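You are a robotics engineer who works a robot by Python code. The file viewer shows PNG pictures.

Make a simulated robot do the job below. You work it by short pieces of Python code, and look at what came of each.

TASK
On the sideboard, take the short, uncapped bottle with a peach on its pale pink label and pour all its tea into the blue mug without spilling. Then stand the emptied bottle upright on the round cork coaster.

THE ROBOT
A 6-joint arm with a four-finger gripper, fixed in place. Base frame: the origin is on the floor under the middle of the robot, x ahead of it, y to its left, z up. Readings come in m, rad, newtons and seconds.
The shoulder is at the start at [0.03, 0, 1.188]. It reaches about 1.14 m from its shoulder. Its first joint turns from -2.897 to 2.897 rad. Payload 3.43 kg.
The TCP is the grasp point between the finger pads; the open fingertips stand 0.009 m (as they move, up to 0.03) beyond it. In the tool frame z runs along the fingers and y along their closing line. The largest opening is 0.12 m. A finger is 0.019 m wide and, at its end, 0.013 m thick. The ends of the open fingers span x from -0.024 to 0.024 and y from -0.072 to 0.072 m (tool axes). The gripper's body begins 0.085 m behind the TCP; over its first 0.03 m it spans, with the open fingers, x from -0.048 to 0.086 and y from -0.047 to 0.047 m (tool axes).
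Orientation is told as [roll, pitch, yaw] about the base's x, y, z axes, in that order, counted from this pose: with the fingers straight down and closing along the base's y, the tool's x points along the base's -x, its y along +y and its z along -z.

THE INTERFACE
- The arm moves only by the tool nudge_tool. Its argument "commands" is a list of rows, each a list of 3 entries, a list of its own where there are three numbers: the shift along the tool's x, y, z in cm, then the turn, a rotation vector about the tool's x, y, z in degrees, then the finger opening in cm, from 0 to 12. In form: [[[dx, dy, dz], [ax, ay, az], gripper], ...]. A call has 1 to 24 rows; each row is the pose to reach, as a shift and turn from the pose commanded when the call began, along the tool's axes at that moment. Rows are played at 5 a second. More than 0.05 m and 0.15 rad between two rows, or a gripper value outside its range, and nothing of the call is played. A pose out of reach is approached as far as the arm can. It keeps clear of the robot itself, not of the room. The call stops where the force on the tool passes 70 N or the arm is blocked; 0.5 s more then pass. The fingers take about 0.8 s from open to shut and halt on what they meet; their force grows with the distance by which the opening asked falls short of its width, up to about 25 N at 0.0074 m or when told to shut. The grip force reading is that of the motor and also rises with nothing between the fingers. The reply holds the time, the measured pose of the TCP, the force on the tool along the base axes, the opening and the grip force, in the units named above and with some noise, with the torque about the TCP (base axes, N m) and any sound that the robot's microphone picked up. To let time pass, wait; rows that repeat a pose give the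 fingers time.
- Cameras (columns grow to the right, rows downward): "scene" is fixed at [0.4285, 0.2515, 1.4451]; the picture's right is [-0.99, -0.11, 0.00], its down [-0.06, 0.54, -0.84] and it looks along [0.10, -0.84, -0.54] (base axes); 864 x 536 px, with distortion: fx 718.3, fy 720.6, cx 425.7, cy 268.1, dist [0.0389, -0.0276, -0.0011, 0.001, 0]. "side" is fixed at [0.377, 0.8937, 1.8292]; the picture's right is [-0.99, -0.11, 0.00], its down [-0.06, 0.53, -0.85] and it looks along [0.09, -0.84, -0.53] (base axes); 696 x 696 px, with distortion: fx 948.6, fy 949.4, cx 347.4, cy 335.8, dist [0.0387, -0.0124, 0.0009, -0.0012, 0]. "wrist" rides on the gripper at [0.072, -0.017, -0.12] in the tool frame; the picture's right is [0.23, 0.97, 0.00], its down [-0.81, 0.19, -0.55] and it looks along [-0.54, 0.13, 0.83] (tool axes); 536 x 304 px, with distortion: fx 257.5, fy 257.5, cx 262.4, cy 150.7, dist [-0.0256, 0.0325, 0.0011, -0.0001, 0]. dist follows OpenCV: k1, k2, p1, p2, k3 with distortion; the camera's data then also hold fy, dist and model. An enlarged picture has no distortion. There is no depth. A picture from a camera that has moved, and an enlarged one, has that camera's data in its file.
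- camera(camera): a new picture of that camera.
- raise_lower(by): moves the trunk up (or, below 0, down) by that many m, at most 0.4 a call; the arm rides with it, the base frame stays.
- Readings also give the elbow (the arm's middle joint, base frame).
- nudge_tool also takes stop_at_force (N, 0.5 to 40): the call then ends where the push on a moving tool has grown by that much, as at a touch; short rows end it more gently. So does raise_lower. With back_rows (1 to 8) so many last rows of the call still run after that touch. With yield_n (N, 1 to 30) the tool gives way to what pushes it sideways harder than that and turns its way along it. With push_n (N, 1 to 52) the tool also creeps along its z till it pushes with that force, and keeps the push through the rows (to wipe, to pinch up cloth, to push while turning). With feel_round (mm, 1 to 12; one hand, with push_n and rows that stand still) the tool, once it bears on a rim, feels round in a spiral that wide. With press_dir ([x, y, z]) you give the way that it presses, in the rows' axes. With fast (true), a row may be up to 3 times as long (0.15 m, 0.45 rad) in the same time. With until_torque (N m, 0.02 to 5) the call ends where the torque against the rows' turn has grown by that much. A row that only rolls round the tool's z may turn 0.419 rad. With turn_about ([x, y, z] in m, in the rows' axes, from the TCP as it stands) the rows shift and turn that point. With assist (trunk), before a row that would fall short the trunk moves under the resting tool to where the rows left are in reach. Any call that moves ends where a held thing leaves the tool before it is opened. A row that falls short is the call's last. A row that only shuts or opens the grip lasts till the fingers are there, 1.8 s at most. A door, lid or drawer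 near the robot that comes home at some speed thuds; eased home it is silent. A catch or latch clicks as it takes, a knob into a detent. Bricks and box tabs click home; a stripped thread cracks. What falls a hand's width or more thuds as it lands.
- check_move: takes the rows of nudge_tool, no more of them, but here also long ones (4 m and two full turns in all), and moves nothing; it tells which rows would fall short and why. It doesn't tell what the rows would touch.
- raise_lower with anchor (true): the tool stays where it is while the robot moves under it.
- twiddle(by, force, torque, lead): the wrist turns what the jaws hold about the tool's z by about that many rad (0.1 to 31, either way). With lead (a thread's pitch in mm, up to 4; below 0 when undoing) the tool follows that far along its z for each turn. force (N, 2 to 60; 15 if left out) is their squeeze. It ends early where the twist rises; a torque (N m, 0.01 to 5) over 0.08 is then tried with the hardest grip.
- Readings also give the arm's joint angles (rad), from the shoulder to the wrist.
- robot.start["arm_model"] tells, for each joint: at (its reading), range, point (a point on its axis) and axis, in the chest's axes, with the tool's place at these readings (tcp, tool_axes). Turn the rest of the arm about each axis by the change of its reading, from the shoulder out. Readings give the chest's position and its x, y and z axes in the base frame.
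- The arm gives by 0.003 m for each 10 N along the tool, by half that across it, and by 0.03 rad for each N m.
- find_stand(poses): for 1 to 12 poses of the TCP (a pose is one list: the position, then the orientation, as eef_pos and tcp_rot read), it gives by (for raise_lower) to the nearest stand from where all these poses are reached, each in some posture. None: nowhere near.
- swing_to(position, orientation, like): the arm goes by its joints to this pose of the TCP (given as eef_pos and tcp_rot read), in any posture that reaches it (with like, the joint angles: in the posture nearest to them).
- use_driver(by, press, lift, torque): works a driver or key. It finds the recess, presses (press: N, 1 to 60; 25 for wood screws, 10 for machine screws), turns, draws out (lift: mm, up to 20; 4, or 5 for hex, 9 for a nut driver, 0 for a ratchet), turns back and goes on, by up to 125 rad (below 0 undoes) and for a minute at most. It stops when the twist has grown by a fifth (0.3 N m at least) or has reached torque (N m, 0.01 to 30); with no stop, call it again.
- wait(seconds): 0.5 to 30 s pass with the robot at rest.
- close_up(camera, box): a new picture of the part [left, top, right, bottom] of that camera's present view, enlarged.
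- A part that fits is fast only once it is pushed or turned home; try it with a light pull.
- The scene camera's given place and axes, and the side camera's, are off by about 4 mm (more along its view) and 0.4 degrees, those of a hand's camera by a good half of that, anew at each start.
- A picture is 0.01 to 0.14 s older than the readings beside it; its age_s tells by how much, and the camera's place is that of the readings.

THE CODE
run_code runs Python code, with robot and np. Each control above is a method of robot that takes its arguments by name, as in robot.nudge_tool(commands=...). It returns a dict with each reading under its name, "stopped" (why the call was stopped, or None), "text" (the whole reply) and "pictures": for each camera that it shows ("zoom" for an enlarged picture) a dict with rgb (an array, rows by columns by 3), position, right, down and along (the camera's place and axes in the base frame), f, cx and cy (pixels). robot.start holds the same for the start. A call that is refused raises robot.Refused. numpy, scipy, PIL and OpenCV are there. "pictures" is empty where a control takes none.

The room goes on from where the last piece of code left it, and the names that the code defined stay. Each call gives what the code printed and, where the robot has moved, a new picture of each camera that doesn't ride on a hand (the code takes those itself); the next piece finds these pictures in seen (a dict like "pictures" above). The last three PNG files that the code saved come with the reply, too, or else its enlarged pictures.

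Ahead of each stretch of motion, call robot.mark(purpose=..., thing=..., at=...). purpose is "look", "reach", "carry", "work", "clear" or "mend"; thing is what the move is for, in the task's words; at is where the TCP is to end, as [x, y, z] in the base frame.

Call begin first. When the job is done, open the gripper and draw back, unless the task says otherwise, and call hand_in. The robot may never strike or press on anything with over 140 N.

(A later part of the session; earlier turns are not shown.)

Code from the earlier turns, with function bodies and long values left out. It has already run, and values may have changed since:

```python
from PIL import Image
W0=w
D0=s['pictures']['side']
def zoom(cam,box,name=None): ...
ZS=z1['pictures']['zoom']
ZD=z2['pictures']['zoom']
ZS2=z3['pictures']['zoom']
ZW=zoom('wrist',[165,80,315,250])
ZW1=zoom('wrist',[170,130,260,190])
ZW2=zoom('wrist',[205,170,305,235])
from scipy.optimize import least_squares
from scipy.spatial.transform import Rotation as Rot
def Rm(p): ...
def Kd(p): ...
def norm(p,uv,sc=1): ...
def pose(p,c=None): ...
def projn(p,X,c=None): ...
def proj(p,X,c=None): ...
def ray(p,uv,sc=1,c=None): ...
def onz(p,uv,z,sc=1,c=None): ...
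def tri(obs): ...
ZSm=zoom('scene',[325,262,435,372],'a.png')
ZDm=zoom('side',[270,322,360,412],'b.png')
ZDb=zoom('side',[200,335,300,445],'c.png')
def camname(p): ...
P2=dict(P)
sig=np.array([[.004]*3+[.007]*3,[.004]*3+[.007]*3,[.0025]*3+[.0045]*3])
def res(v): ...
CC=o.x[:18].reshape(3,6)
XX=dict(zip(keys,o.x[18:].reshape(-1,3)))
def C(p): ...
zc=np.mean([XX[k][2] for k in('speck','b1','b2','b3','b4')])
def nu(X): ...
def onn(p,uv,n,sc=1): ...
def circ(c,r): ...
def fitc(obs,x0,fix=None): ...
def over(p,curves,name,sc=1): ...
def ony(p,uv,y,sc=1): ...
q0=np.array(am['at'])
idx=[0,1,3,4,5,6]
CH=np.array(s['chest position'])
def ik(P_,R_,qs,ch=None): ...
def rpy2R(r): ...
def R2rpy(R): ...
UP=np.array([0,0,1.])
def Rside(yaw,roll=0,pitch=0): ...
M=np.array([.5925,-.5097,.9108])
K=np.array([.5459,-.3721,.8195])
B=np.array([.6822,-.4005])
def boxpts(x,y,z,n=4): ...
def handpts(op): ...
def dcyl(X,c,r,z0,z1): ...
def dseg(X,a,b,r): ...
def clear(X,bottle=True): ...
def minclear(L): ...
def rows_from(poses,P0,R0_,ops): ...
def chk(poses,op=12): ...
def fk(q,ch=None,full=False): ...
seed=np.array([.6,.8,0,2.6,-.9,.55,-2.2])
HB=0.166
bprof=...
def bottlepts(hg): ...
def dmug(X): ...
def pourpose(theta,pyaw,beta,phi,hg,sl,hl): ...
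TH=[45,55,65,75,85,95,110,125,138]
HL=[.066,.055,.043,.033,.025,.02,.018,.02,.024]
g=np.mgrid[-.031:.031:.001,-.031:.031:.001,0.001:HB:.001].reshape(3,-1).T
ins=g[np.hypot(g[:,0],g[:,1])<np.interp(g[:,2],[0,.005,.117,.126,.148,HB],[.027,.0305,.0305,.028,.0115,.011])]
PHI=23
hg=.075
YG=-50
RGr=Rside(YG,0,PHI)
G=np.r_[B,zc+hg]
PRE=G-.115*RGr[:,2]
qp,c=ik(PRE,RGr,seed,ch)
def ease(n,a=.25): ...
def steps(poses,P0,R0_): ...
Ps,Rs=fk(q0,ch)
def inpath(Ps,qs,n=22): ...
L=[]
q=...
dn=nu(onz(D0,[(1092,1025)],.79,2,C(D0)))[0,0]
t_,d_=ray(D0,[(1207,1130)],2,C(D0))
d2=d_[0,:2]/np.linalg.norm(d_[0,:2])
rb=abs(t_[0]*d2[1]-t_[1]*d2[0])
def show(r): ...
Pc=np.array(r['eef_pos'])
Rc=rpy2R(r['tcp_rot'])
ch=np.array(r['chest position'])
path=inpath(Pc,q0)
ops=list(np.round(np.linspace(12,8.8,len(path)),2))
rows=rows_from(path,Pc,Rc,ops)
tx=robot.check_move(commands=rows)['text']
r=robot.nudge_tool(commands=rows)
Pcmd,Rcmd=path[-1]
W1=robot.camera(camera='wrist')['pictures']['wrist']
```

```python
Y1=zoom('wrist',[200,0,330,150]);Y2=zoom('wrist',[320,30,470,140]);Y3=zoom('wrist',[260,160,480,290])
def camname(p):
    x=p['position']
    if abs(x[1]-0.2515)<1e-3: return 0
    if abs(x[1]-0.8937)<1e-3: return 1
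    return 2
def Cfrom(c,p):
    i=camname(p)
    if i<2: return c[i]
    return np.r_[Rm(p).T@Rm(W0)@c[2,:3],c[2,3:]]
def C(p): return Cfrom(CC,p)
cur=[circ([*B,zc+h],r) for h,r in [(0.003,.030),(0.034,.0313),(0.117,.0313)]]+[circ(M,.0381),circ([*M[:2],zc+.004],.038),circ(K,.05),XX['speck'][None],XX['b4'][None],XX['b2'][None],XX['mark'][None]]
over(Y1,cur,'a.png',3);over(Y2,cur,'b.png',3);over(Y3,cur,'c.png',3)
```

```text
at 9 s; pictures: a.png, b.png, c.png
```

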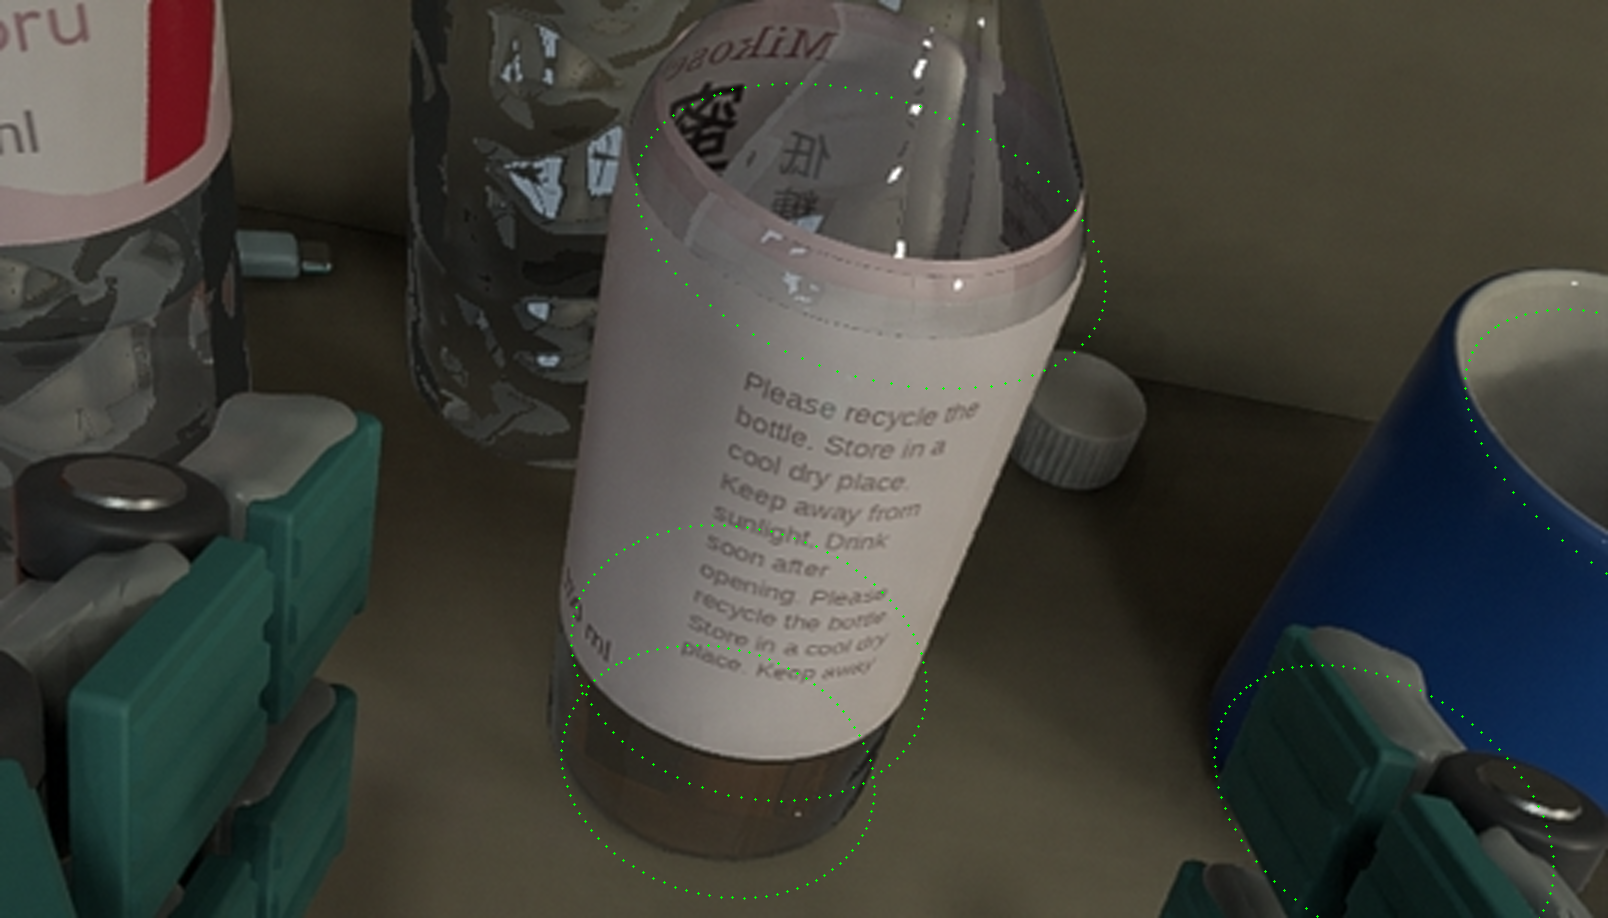

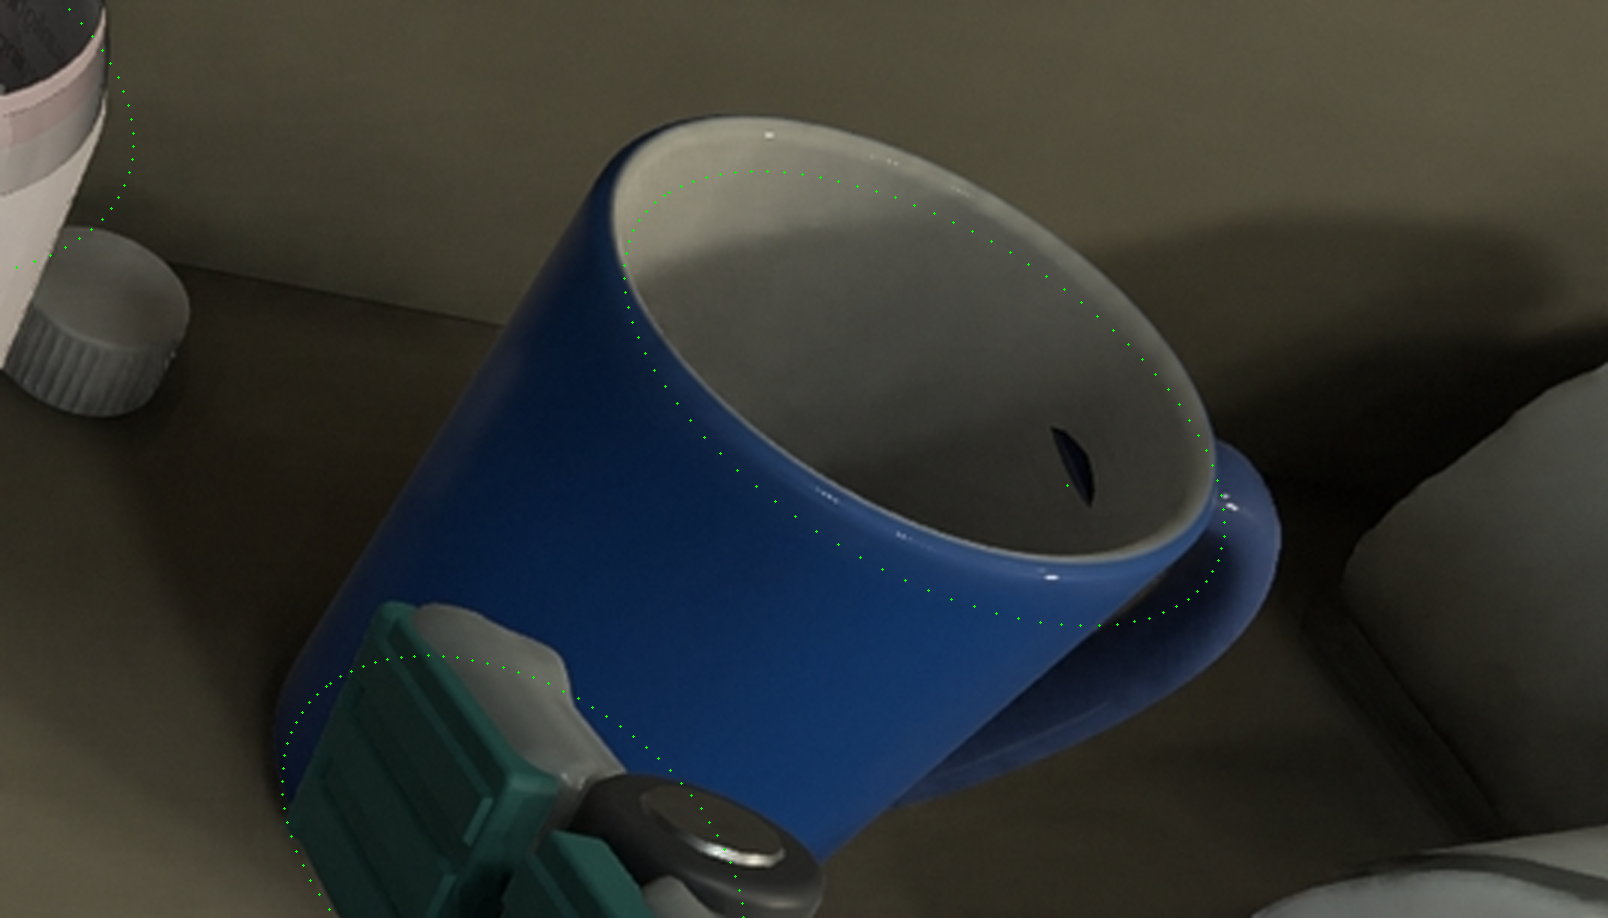

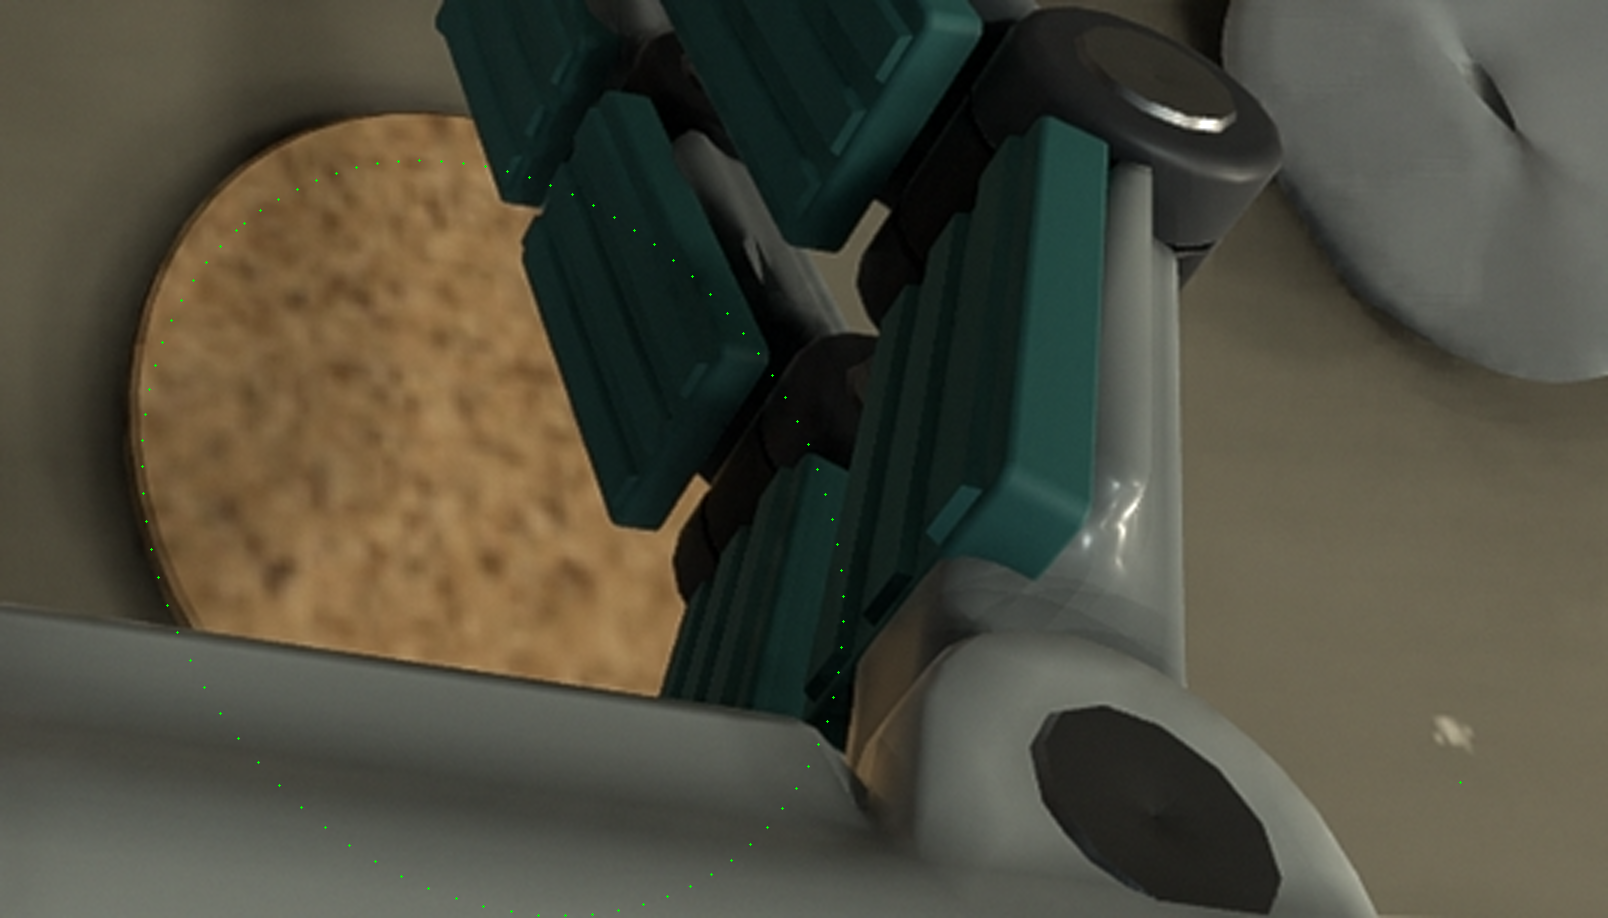

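```python
r1=r
T1=np.array(r1['eef_pos']);R1_=rpy2R(r1['tcp_rot'])
P3={k:list(v) for k,v in P2.items() if k not in('coaster','mugrim','ring')}
P3['speck'].append((Y3,(1453,733),3));P3['mark'].append((Y2,(1052,427),3))
P3['b4'].append((W1,(222,503),3))
CI={'mug':[(ZDm,[(143,208),(310,117),(478,200),(310,295),(200,277),(420,270),(200,139),(420,138)],1),(ZSm,[(247,133),(390,50),(535,122),(390,210)],1),(ZW1,[(172,400),(320,289),(510,440),(360,553)],2),(Y2,[(611,210),(740,117),(1000,198),(1217,470),(1075,559),(800,463),(660,340),(1150,335)],3)],
'ring':[(ZDb,[(266,110),(384,107),(325,77),(325,141)],1),(ZS2,[(346,82),(446,71),(396,46),(396,104)],1),(ZW2,[(273,500),(398,505),(335,459),(335,545)],2)],
'coaster':[(ZD,[(377,518),(604,518),(490,447),(490,590)],1),(ZS,[(456,412),(658,410),(556,339),(556,485)],1),(ZW,[(534,234),(672,232),(603,175),(603,293)],2),(Y3,[(137,420),(420,114),(200,215),(290,140),(170,570)],3)],
'lab':[(ZDb,[(680,1091),(520,1047),(850,1043),(930,960)],2),(ZS2,[(840,862),(720,829),(980,820),(1058,740)],2),(ZW2,[(372,103),(300,120),(450,130)],2),(Y1,[(775,760),(660,733),(580,670),(870,733)],3)],
'sh':[(ZDb,[(650,583),(500,550),(820,540)],2),(ZS2,[(790,459),(680,438),(940,420)],2),(Y1,[(940,339),(820,318),(700,257),(1040,316)],3)]}
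ck=list(CI);c0=np.array([[*M,.038],[*B,.9675,.0156],[*K,.05],[*B,zc+.034,.0313],[*B,zc+.117,.0313]])
pads=[((586,207),.0235,-1),((580,290),.0055,-1),((574,340),-.0055,-1),((571,410),-.0235,-1),((1036,310),.0235,1),((1001,375),.0055,1),((984,425),-.0055,1),((955,487),-.0235,1)]
keys=list(P3);X0=np.array([XX[k] for k in keys])
def Cfull(c,e,p):
    cc=Cfrom(c,p)
    if camname(p)==2: cc=cc+e[0 if p['position'][2]>1.3 else 1]
    return cc
def unpack(v): return v[:18].reshape(3,6),v[18:30].reshape(2,6),v[30:50].reshape(5,4),v[50:52],v[52:].reshape(-1,3)
def res(v):
    c,e,ci,g,X=unpack(v);r=[(c/sig).ravel(),(e/np.array([.001]*3+[.002]*3)).ravel()]
    for k,x in zip(keys,X):
        for p,uv,sc in P3[k]:
            ee=(projn(p,x,Cfull(c,e,p))-norm(p,uv,sc))[0]
            r.append(ee/(max(1.5/(p['f']*sc),0.0005)*(3 if k=='drw' else 1)))
    for k,w in zip(ck,ci):
        for p,uv,sc in CI[k]:
            Q=onz(p,uv,w[2],sc,Cfull(c,e,p));r.append((np.hypot(Q[:,0]-w[0],Q[:,1]-w[1])-w[3])/.0006)
    r.append((ci[3,:2]-ci[1,:2])/.0005);r.append((ci[4,:2]-ci[1,:2])/.0005)
    flat=[X[keys.index(k),2] for k in('speck','b1','b2','b3','b4')]
    r.append((np.array(flat)-np.mean(flat))/0.0006)
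    for uv,x,sg in pads:
        r.append((projn(W1,T1+R1_@np.array([x,sg*g[0],g[1]]),Cfrom(c,W1))-norm(W1,uv,3))[0]/.005)
    r.append([(g[0]-.044)/.001,(g[1]-.018)/.006])
    return np.concatenate(r)
o=least_squares(res,np.r_[CC.ravel(),np.zeros(12),c0.ravel(),.044,.018,X0.ravel()],loss='soft_l1',x_scale=.001)
CC,EE,ci,gg,X=unpack(o.x);print(o.cost,CC,EE,gg,sep='\n')
sd=unpack(np.sqrt(np.diag(np.linalg.inv(o.jac.T@o.jac))))[2]
for k,w,s_ in zip(ck,ci,sd):print(k,w,s_)
XX=dict(zip(keys,X));print({k:XX[k] for k in('speck','b1','b4','cap1','cap2','door1')})
```

```text
24.104187717554
[[-0.0002  0.0022  0.0019  0.0026  0.0073  0.0065]
 [ 0.0011 -0.0001 -0.0004 -0.0032 -0.0002  0.0007]
 [ 0.0011 -0.0002  0.0039  0.0009  0.0013 -0.0024]]
[[ 0.0003 -0.0002 -0.      0.      0.0005  0.0001]
 [-0.0004  0.0001 -0.0001  0.0002 -0.0004 -0.0005]]
[0.0446 0.0229]
mug [ 0.5947 -0.5097  0.9145  0.0381] [0.0015 0.0014 0.0019 0.0002]
ring [ 0.6843 -0.4003  0.971   0.0157] [0.0015 0.0014 0.0018 0.0002]
coaster [ 0.5477 -0.3719  0.8235  0.05  ] [0.0014 0.0013 0.002  0.0002]
lab [ 0.6845 -0.4003  0.8528  0.0319] [0.0015 0.0014 0.0021 0.0006]
sh [ 0.6842 -0.4004  0.9341  0.0305] [0.0015 0.0015 0.002  0.001 ]
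{'speck': array([ 0.4244, -0.4533,  0.8188]), 'b1': array([ 0.7419, -0.2982,  0.8188]), 'b4': array([ 0.7358, -0.2326,  0.8189]), 'cap1': array([ 0.7785, -0.3349,  1.0286]), 'cap2': array([ 0.78  , -0.4451,  1.0404]), 'door1': array([ 0.6719, -0.175 ,  1.2609])}
at 9 s; pictures: none, as the robot has not moved
```

```python
zc=.8188;B=np.array([.6843,-.4003]);M=np.array([.5947,-.5097,.9145]);K=np.array([.5477,-.3719,.8235])
def cur_pose(r): return np.array(r['eef_pos']),rpy2R(r['tcp_rot'])
Pc,Rc=cur_pose(r1)
Bg=np.r_[B,zc+hg];G=Bg-.005*RGr[:,2]
def slerp(Ra,Rb,t): return Ra@Rot.from_rotvec(Rot.from_matrix(Ra.T@Rb).as_rotvec()*t).as_matrix()
path=[(Pc+(G-Pc)*t,slerp(Rc,RGr,t)) for t in ease(9,.4)]
print(minclear([clear(handpts(.088)@R_.T+p_) for p_,R_ in path]))
robot.mark(purpose='reach',thing='short uncapped bottle with a peach on its label',at=[float(x) for x in G])
r=robot.nudge_tool(commands=rows_from(path,Pc,Rc,8.8));show(r);r2=r
print('err',np.array(r['eef_pos'])-G,Rot.from_matrix(rpy2R(r['tcp_rot'])@RGr.T).as_rotvec())
W2=robot.camera(camera='wrist')['pictures']['wrist']
cur=[circ([*B,zc+h],r_) for h,r_ in [(0.003,.030),(0.034,.0313),(0.116,.0313)]]+[circ(M,.0381)]
over(W2,cur,'a.png',3)
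```

```text
{'cab': 0.132, 'counter': 0.045, 'wall': 0.097, 'mug': 0.041, 'miz': 0.017, 'tall': 0.034, 'roll': 0.13, 'bottle': 0.012}
{'stopped': None, 'clock': 11.0, 'eef_pos': [0.6826, -0.398, 0.8954], 'tcp_rot': [-0.009, 1.173, 2.264], 'force': [-0.3, -0.5, 0.1], 'ft_torque': [0.03, -0.02, 0.0], 'grip_width': 0.088, 'grasp_force': 0.0, 'joint angles': [0.421, 0.719, 0.0, 2.656, -0.805, 0.59, -2.239], 'chest position': [0.0029, -0.0008, 1.0177]}
err [ 0.0013 -0.0012 -0.0004] [-0.0005 -0.005   0.0034]
at 11 s; pictures: scene, side, a.png
```

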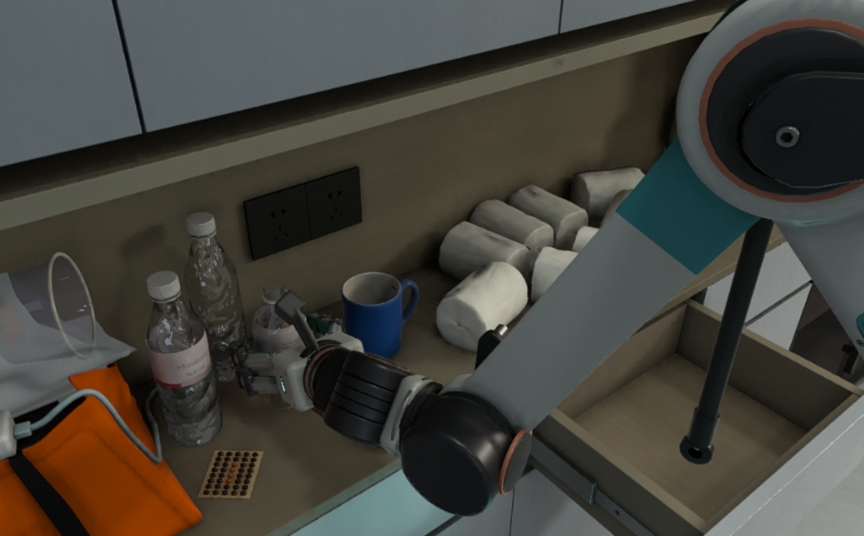

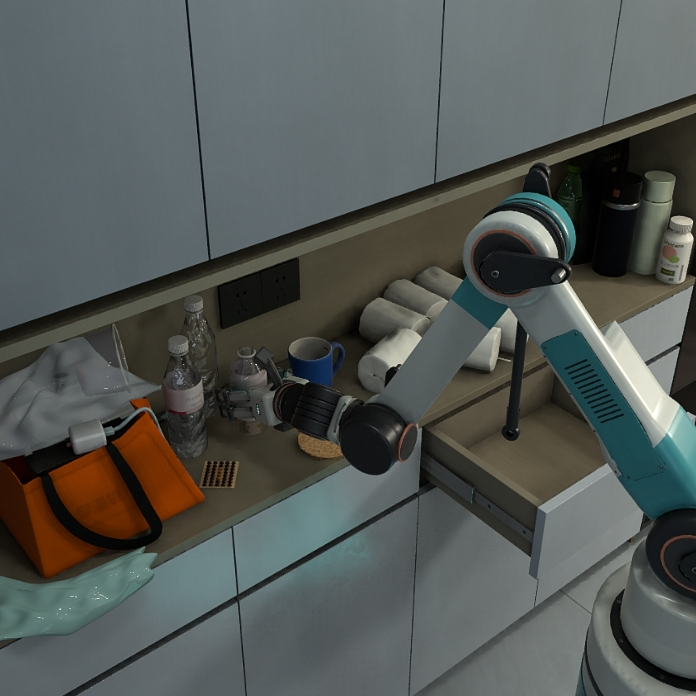

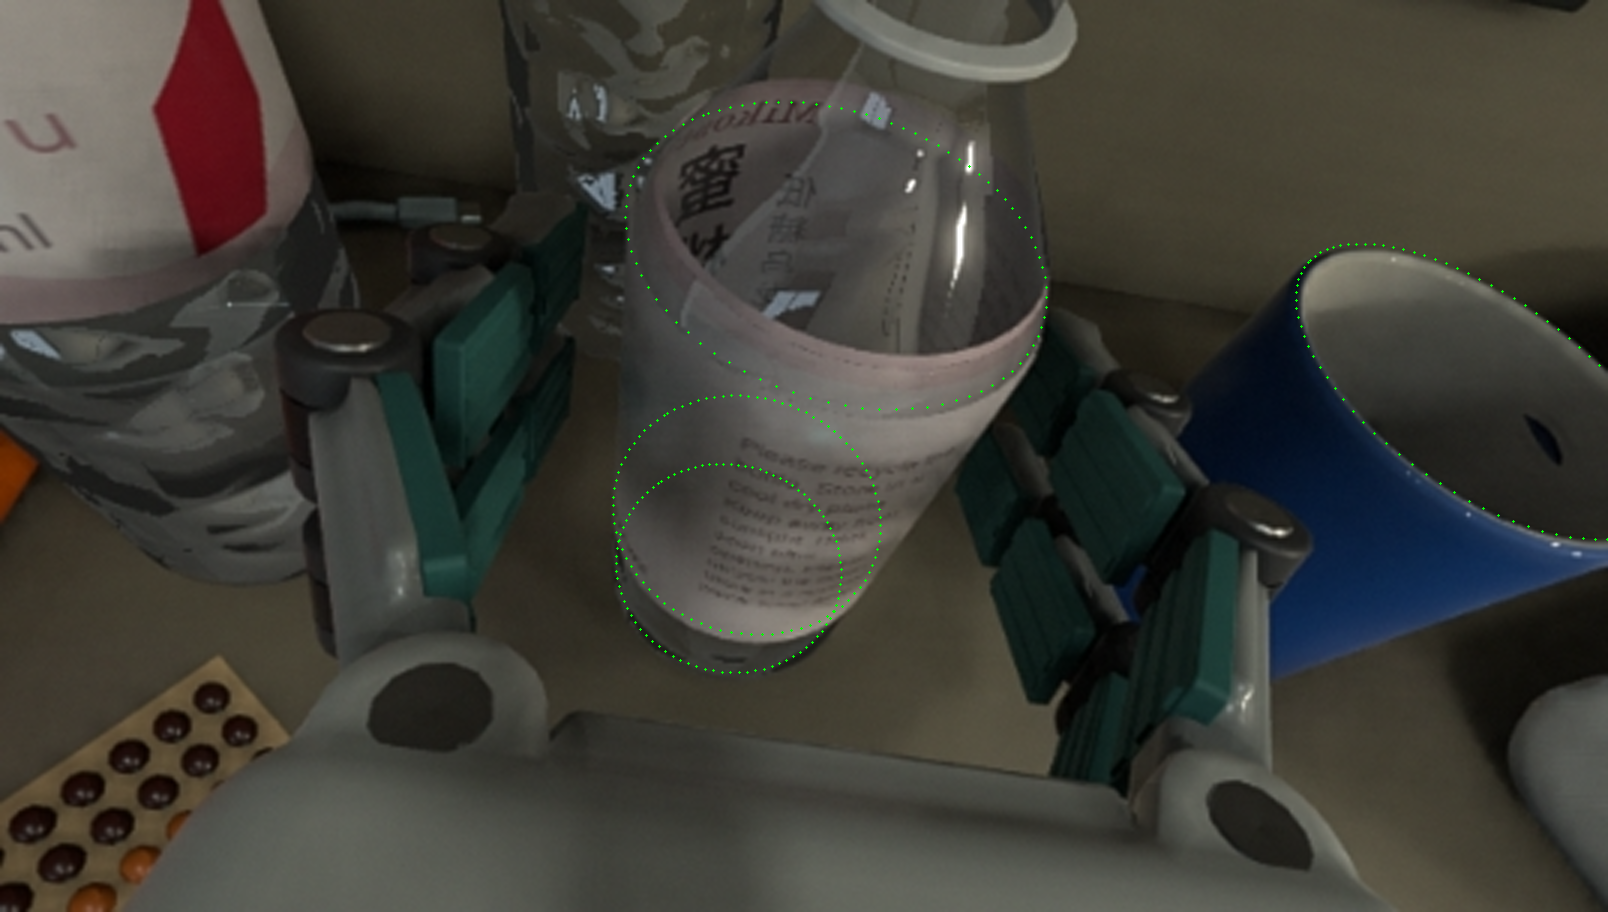

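```python
print('rod end',nu(tri([(seen['scene'],(697,450),1,CC[0]),(seen['side'],(512,435),1,CC[1])])[0]))
Pc,Rc=cur_pose(r2);print('bottle in tool',Rc.T@(Bg-Pc))
GR=5.7
z3_=[0.,0.,0.]
r=robot.nudge_tool(commands=[[z3_,z3_,GR],[z3_,z3_,GR]]);print(r['text']);r3=r
W3=robot.camera(camera='wrist')['pictures']['wrist']
cur=[circ([*B,zc+h],r_) for h,r_ in [(0.003,.030),(0.034,.0313),(0.116,.0313),(.152,.0157)]]+[circ(M,.0381)]
over(W3,cur,'a.png',3)
```

```text
rod end [[0.3178 0.0478 0.9975]]
bottle in tool [-0.0004  0.0002  0.0033]
clock: 12.1
eef_pos: [0.6824, -0.3978, 0.8958]
tcp_rot: [-0.008, 1.172, 2.264]
force: [0.4, 0.7, 2.7]
mean force: [0.17, 0.21, 1.0]
ft_torque: [-0.01, 0.0, 0.0]
grip_width: 0.0603
grasp_force: 9.8
joint angles: [0.421, 0.717, 0.0, 2.655, -0.801, 0.59, -2.243]
elbow: [0.2819, -0.115, 1.3334]
joints allow a turn about the tool's z of: [5.236, -0.698]
trunk travel left (down, up): [-0.005, 0.535]
chest position: [0.0027, -0.0005, 1.0177]
chest axes: [[1.0, 0.0001, -0.0029], [-0.0001, 1.0, 0.0005], [0.0029, -0.0005, 1.0]]
at 12 s; pictures: scene, side, a.png
```

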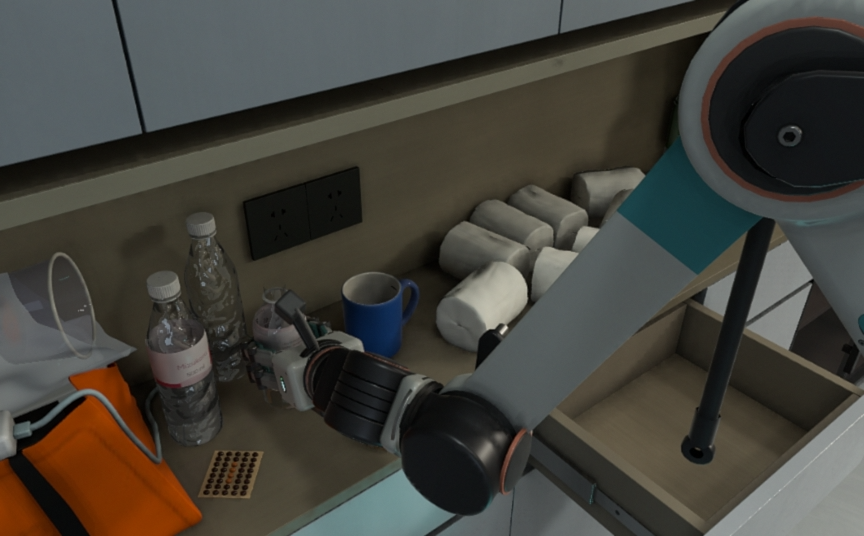

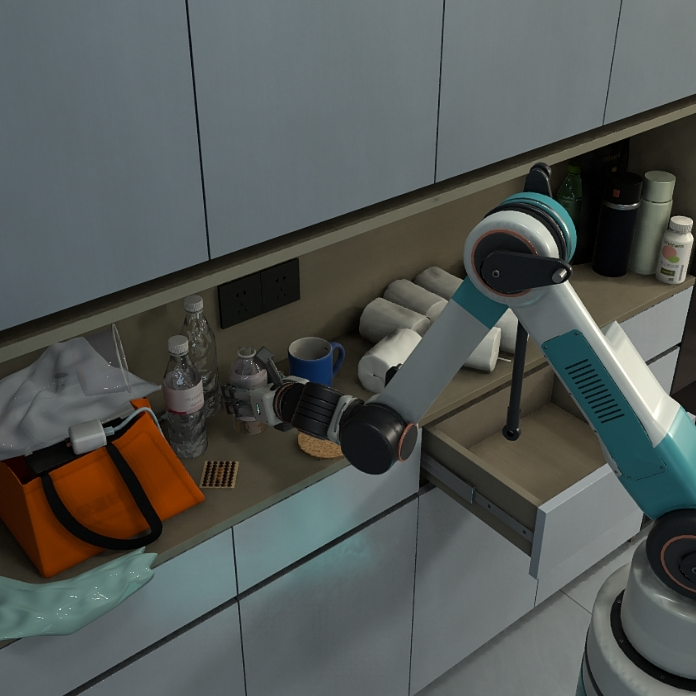

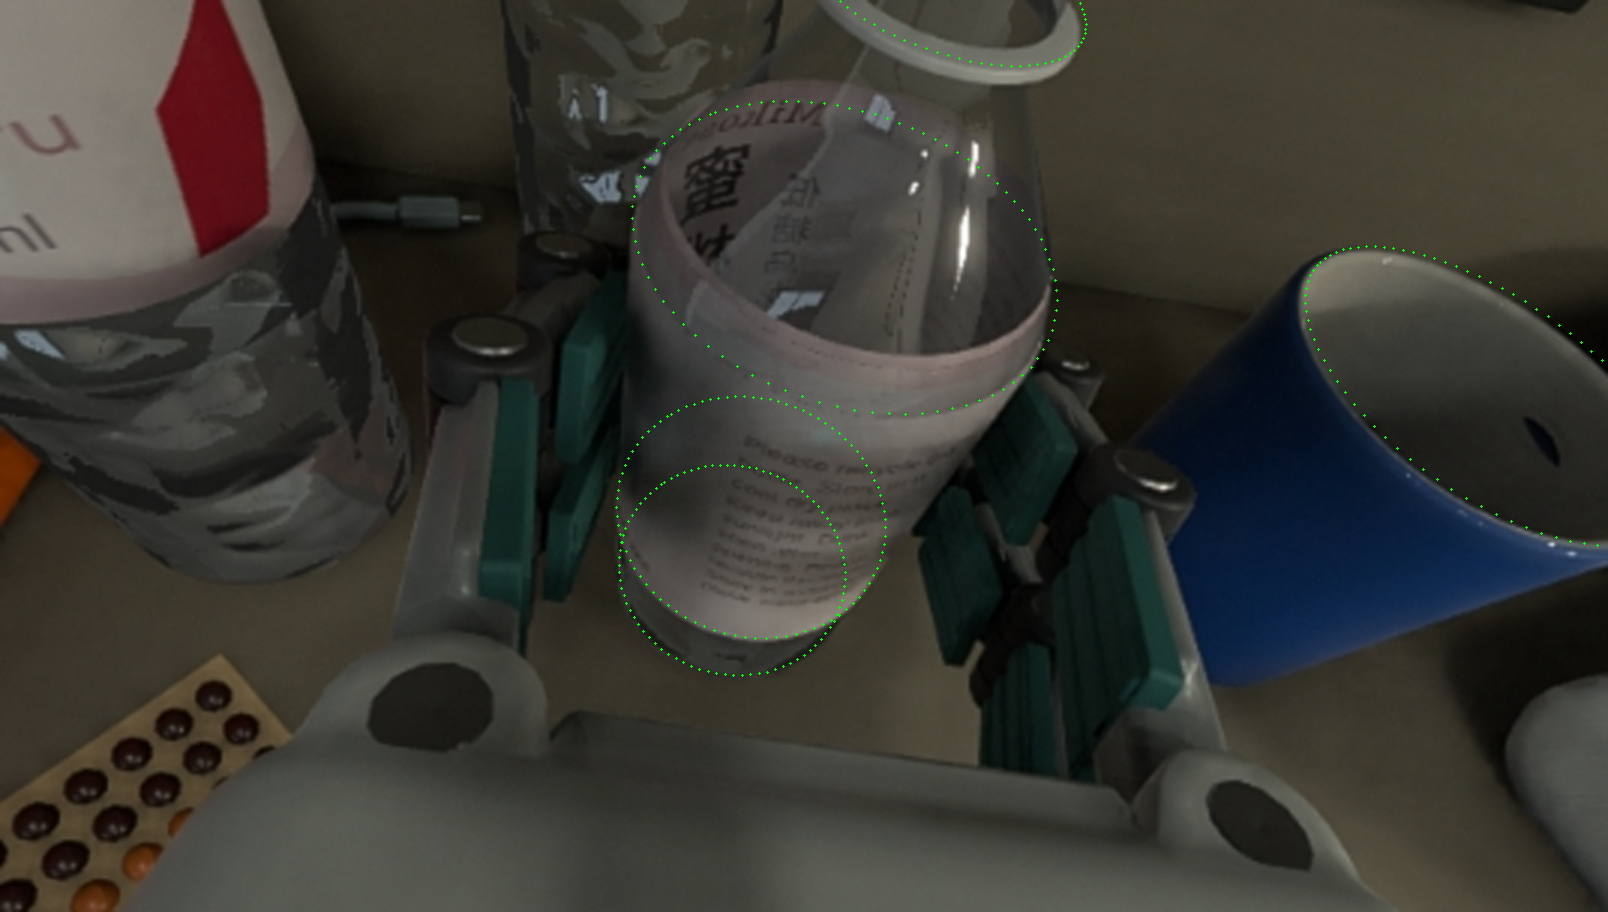

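```python
from scipy.interpolate import PchipInterpolator as PC
Pg,Rg=cur_pose(r3);Tb=Rg.T@(Bg-Pg);Rtb=Rg.T.copy();ch=np.array(r3['chest position'])
BPt=bottlepts(hg)@Rtb.T+Tb
PY=-127;pd=np.array([np.cos(np.radians(PY)),np.sin(np.radians(PY)),0]);kk=np.cross(UP,pd)
Rz=lambda d:Rot.from_rotvec(UP*np.radians(d)).as_matrix()
Rk=lambda d:Rot.from_rotvec(kk*np.radians(d)).as_matrix()
fs=PC([60,70,80,95,115,140],[-.019,-.014,-.012,-.011,-.008,-.005])
fh=PC([60,70,80,90,100,112,125,140],[.050,.039,.030,.023,.019,.018,.019,.023])
fy=PC([0,70,140],[0,-9,-24])
def tool_at(O,theta,dyaw):
    R=Rk(theta)@Rz(dyaw)@Rg;return O-R@Tb,R
def pourO(theta): return M+fs(theta)*pd+fh(theta)*UP-Rk(theta)@((HB-hg)*UP+.0115*pd)
def pour(theta): return tool_at(pourO(theta),theta,float(fy(theta)))
def clear2(p_,R_,op=.061):
    dh=clear(handpts(op)@R_.T+p_,False);X=BPt@R_.T+p_;db=clear(X,False)
    return {'h_'+k:dh[k] for k in('mug','roll','miz','tall','cab','counter')}|{'b_mug':dmug(X).min()}|{'b_'+k:db[k] for k in('miz','tall','counter','roll')}
def sm(x): x=np.clip(x,0,1);return x*x*(3-2*x)
TH1=70;O1=pourO(TH1);print(Bg,O1)
lift=[]
for t in np.linspace(0,1,19)[1:]:
    thv=TH1*sm((t-.15)/.85);O=Bg.copy()
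    O[:2]+=(O1-Bg)[:2]*sm((t-.2)/.8);O[2]+=(O1-Bg)[2]*sm(t/.6)+.008*np.sin(np.pi*sm(t))
    lift.append(tool_at(O,thv,float(fy(TH1))*thv/TH1))
q=np.array(r3['joint angles']);print(steps(lift,Pg,Rg))
for p_,R_ in lift+[pour(t) for t in (75,80,85,90,100,110,120,130,138)]:
    q,c=ik(p_,R_,q,ch);d=clear2(p_,R_);print(round(np.degrees(np.arccos(np.clip((R_@Rtb@UP)[2],-1,1)))),p_,q[idx].round(2),np.array(list(d.values())).round(3))
print(list(d))
print(robot.check_move(commands=rows_from(lift[1::2]+[pour(t) for t in (75,80,85,90,100,110,120,130,138)],Pg,Rg,GR))['text'])
```

```text
[ 0.6843 -0.4003  0.8938] [ 0.657  -0.4271  0.9332]
(np.float64(0.007123520911121076), 0.12054387849256985)
0 [ 0.6824 -0.3978  0.897 ] [ 0.42  0.72  2.65 -0.8   0.59 -2.25] [0.054 0.143 0.029 0.032 0.165 0.046 0.07  0.049 0.04  0.001 0.168]
0 [ 0.6824 -0.3978  0.9002] [ 0.42  0.72  2.65 -0.8   0.59 -2.25] [0.055 0.144 0.029 0.032 0.161 0.049 0.07  0.049 0.04  0.004 0.168]
0 [ 0.6824 -0.3978  0.9051] [ 0.42  0.7   2.64 -0.8   0.59 -2.25] [0.055 0.145 0.029 0.032 0.157 0.054 0.07  0.049 0.04  0.009 0.168]
1 [ 0.6823 -0.3979  0.9111] [ 0.43  0.69  2.62 -0.78  0.59 -2.24] [0.055 0.146 0.03  0.032 0.149 0.059 0.07  0.047 0.04  0.015 0.169]
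4 [ 0.6816 -0.3986  0.9178] [ 0.43  0.67  2.6  -0.74  0.58 -2.23] [0.054 0.147 0.032 0.032 0.14  0.063 0.069 0.045 0.039 0.02  0.17 ]
8 [ 0.6802 -0.4     0.9247] [ 0.45  0.64  2.58 -0.68  0.56 -2.22] [0.052 0.147 0.034 0.031 0.129 0.067 0.068 0.042 0.039 0.026 0.172]
13 [ 0.6783 -0.4019  0.9311] [ 0.46  0.62  2.56 -0.6   0.55 -2.21] [0.049 0.147 0.035 0.03  0.12  0.07  0.066 0.04  0.039 0.031 0.172]
19 [ 0.676  -0.4043  0.9366] [ 0.48  0.6   2.54 -0.5   0.53 -2.21] [0.046 0.147 0.036 0.03  0.11  0.072 0.063 0.037 0.039 0.036 0.172]
26 [ 0.6733 -0.4069  0.9405] [ 0.51  0.58  2.53 -0.38  0.52 -2.22] [0.042 0.144 0.039 0.03  0.099 0.072 0.06  0.035 0.04  0.04  0.169]
33 [ 0.6704 -0.4098  0.9426] [ 0.53  0.57  2.52 -0.24  0.51 -2.24] [0.039 0.139 0.042 0.031 0.091 0.071 0.055 0.033 0.04  0.043 0.163]
39 [ 0.6675 -0.4128  0.9424] [ 0.56  0.56  2.52 -0.09  0.5  -2.27] [0.034 0.132 0.046 0.034 0.086 0.069 0.048 0.032 0.041 0.046 0.155]
46 [ 0.6645 -0.4158  0.9412] [ 0.59  0.56  2.52  0.05  0.5  -2.31] [0.03  0.125 0.05  0.037 0.085 0.066 0.04  0.032 0.042 0.048 0.147]
52 [ 0.6617 -0.4186  0.9398] [ 0.62  0.56  2.52  0.2   0.51 -2.34] [0.027 0.118 0.055 0.04  0.085 0.064 0.032 0.032 0.042 0.051 0.14 ]
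58 [ 0.6592 -0.4211  0.9384] [ 0.64  0.57  2.53  0.32  0.53 -2.37] [0.026 0.113 0.06  0.043 0.088 0.063 0.025 0.034 0.043 0.054 0.133]
63 [ 0.657  -0.4233  0.9371] [ 0.66  0.58  2.54  0.42  0.54 -2.39] [0.026 0.108 0.065 0.045 0.092 0.062 0.019 0.035 0.043 0.057 0.128]
67 [ 0.6553 -0.425   0.936 ] [ 0.68  0.58  2.54  0.5   0.55 -2.41] [0.026 0.105 0.069 0.047 0.096 0.062 0.015 0.036 0.043 0.06  0.121]
69 [ 0.6542 -0.4261  0.9353] [ 0.69  0.59  2.55  0.55  0.56 -2.42] [0.026 0.103 0.071 0.048 0.099 0.061 0.012 0.038 0.044 0.061 0.116]
70 [ 0.6538 -0.4265  0.9351] [ 0.69  0.59  2.55  0.57  0.57 -2.42] [0.026 0.102 0.072 0.048 0.1   0.061 0.011 0.038 0.044 0.062 0.115]
75 [ 0.6539 -0.4265  0.9381] [ 0.71  0.59  2.54  0.65  0.59 -2.42] [0.029 0.102 0.074 0.048 0.102 0.066 0.01  0.038 0.044 0.07  0.111]
80 [ 0.6538 -0.4266  0.9417] [ 0.73  0.6   2.54  0.73  0.61 -2.41] [0.032 0.096 0.077 0.049 0.106 0.071 0.01  0.038 0.044 0.079 0.108]
85 [ 0.6535 -0.427   0.9458] [ 0.74  0.6   2.54  0.81  0.64 -2.4 ] [0.034 0.089 0.08  0.05  0.11  0.074 0.011 0.038 0.044 0.088 0.106]
90 [ 0.6529 -0.4279  0.9505] [ 0.76  0.6   2.53  0.88  0.67 -2.38] [0.036 0.082 0.084 0.05  0.11  0.077 0.011 0.039 0.044 0.099 0.104]
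100 [ 0.6502 -0.4316  0.9618] [ 0.8   0.61  2.52  1.02  0.74 -2.35] [0.039 0.07  0.09  0.053 0.102 0.087 0.013 0.043 0.044 0.104 0.101]
110 [ 0.6455 -0.4379  0.9754] [ 0.84  0.62  2.51  1.15  0.81 -2.3 ] [0.043 0.06  0.093 0.06  0.095 0.101 0.018 0.051 0.044 0.111 0.098]
120 [ 0.6394 -0.446   0.989 ] [ 0.87  0.64  2.5   1.27  0.89 -2.23] [0.048 0.05  0.099 0.069 0.094 0.116 0.024 0.062 0.047 0.113 0.097]
130 [ 0.6322 -0.4557  1.0019] [ 0.91  0.67  2.49  1.39  0.97 -2.16] [0.045 0.04  0.108 0.082 0.102 0.118 0.031 0.077 0.052 0.115 0.096]
138 [ 0.6257 -0.4645  1.0119] [ 0.94  0.7   2.49  1.48  1.03 -2.09] [0.044 0.033 0.118 0.092 0.113 0.113 0.035 0.094 0.061 0.117 0.095]
['h_mug', 'h_roll', 'h_miz', 'h_tall', 'h_cab', 'h_counter', 'b_mug', 'b_miz', 'b_tall', 'b_counter', 'b_roll']
every row is in reach
at 12 s; pictures: scene, side
```

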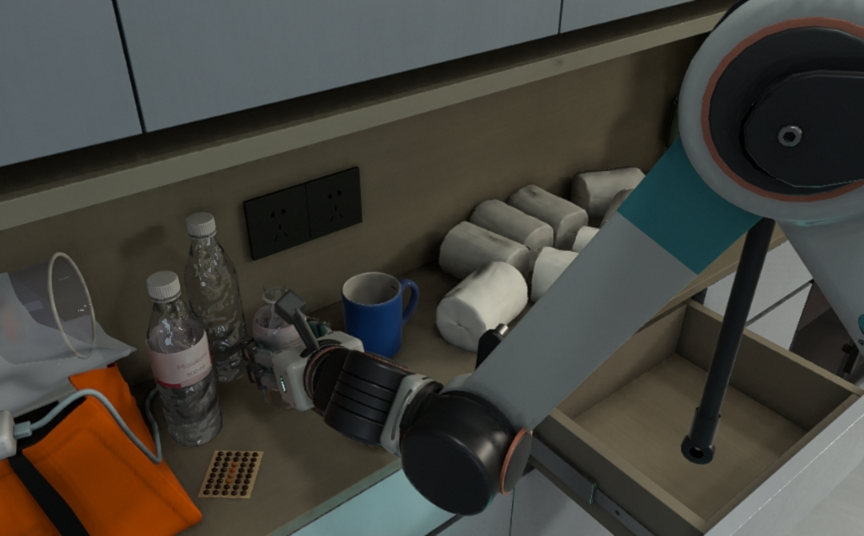

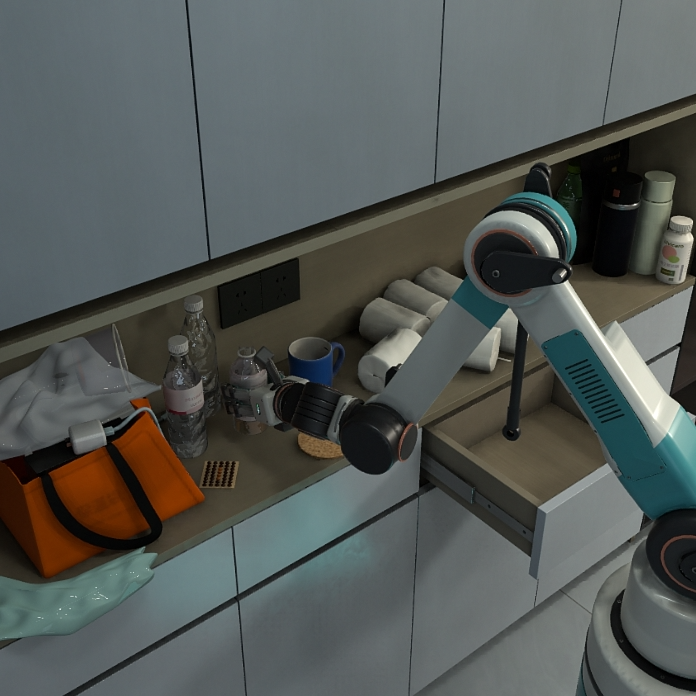

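```python
robot.mark(purpose='carry',thing='bottle of tea, to the blue mug',at=[float(x) for x in lift[-1][0]])
r=robot.nudge_tool(commands=rows_from(lift+[lift[-1]]*2,Pg,Rg,GR));print(r['text']);r4=r
Pc,Rc=cur_pose(r);print('err',Pc-lift[-1][0],Rot.from_matrix(Rc@lift[-1][1].T).as_rotvec())
def bcurves(P_,R_,L=[(0.003,.030),(0.034,.0313),(0.116,.0313),(.152,.0157),(HB,.0123)]):
    return [(circ([0,0,h-hg],r_)@Rtb.T+Tb)@R_.T+P_ for h,r_ in L]
def look(r,ov=True):
    P_,R_=cur_pose(r);cur=bcurves(P_,R_)+[circ(M,.0381)] if ov else []
    w=robot.camera(camera='wrist')['pictures']['wrist'];over(w,cur,'a.png',2)
    a_=zoom('scene',[250,215,450,365]);over(a_,cur,'b.png',1.5)
    b_=zoom('side',[230,290,370,420]);over(b_,cur,'c.png',1.5)
    return w,a_,b_
V4=look(r)
```

```text
clock: 16.2
eef_pos: [0.652, -0.4268, 0.9358]
tcp_rot: [-1.088, 0.174, 1.302]
force: [-0.1, -0.8, -0.4]
mean force: [-0.37, 0.17, -1.38]
ft_torque: [-0.01, 0.03, -0.03]
grip_width: 0.0603
grasp_force: 9.3
joint angles: [0.698, 0.581, 0.0, 2.546, 0.578, 0.572, -2.428]
elbow: [0.2053, -0.1482, 1.3667]
joints allow a turn about the tool's z of: [5.411, -0.524]
trunk travel left (down, up): [-0.005, 0.535]
chest position: [0.0024, -0.0013, 1.0184]
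chest axes: [[1.0, 0.0, -0.0026], [0.0, 1.0, 0.0012], [0.0026, -0.0012, 1.0]]
err [-0.0018 -0.0003  0.0007] [0.0045 0.002  0.0027]
at 16 s; pictures: scene, side, a.png, b.png, c.png
```

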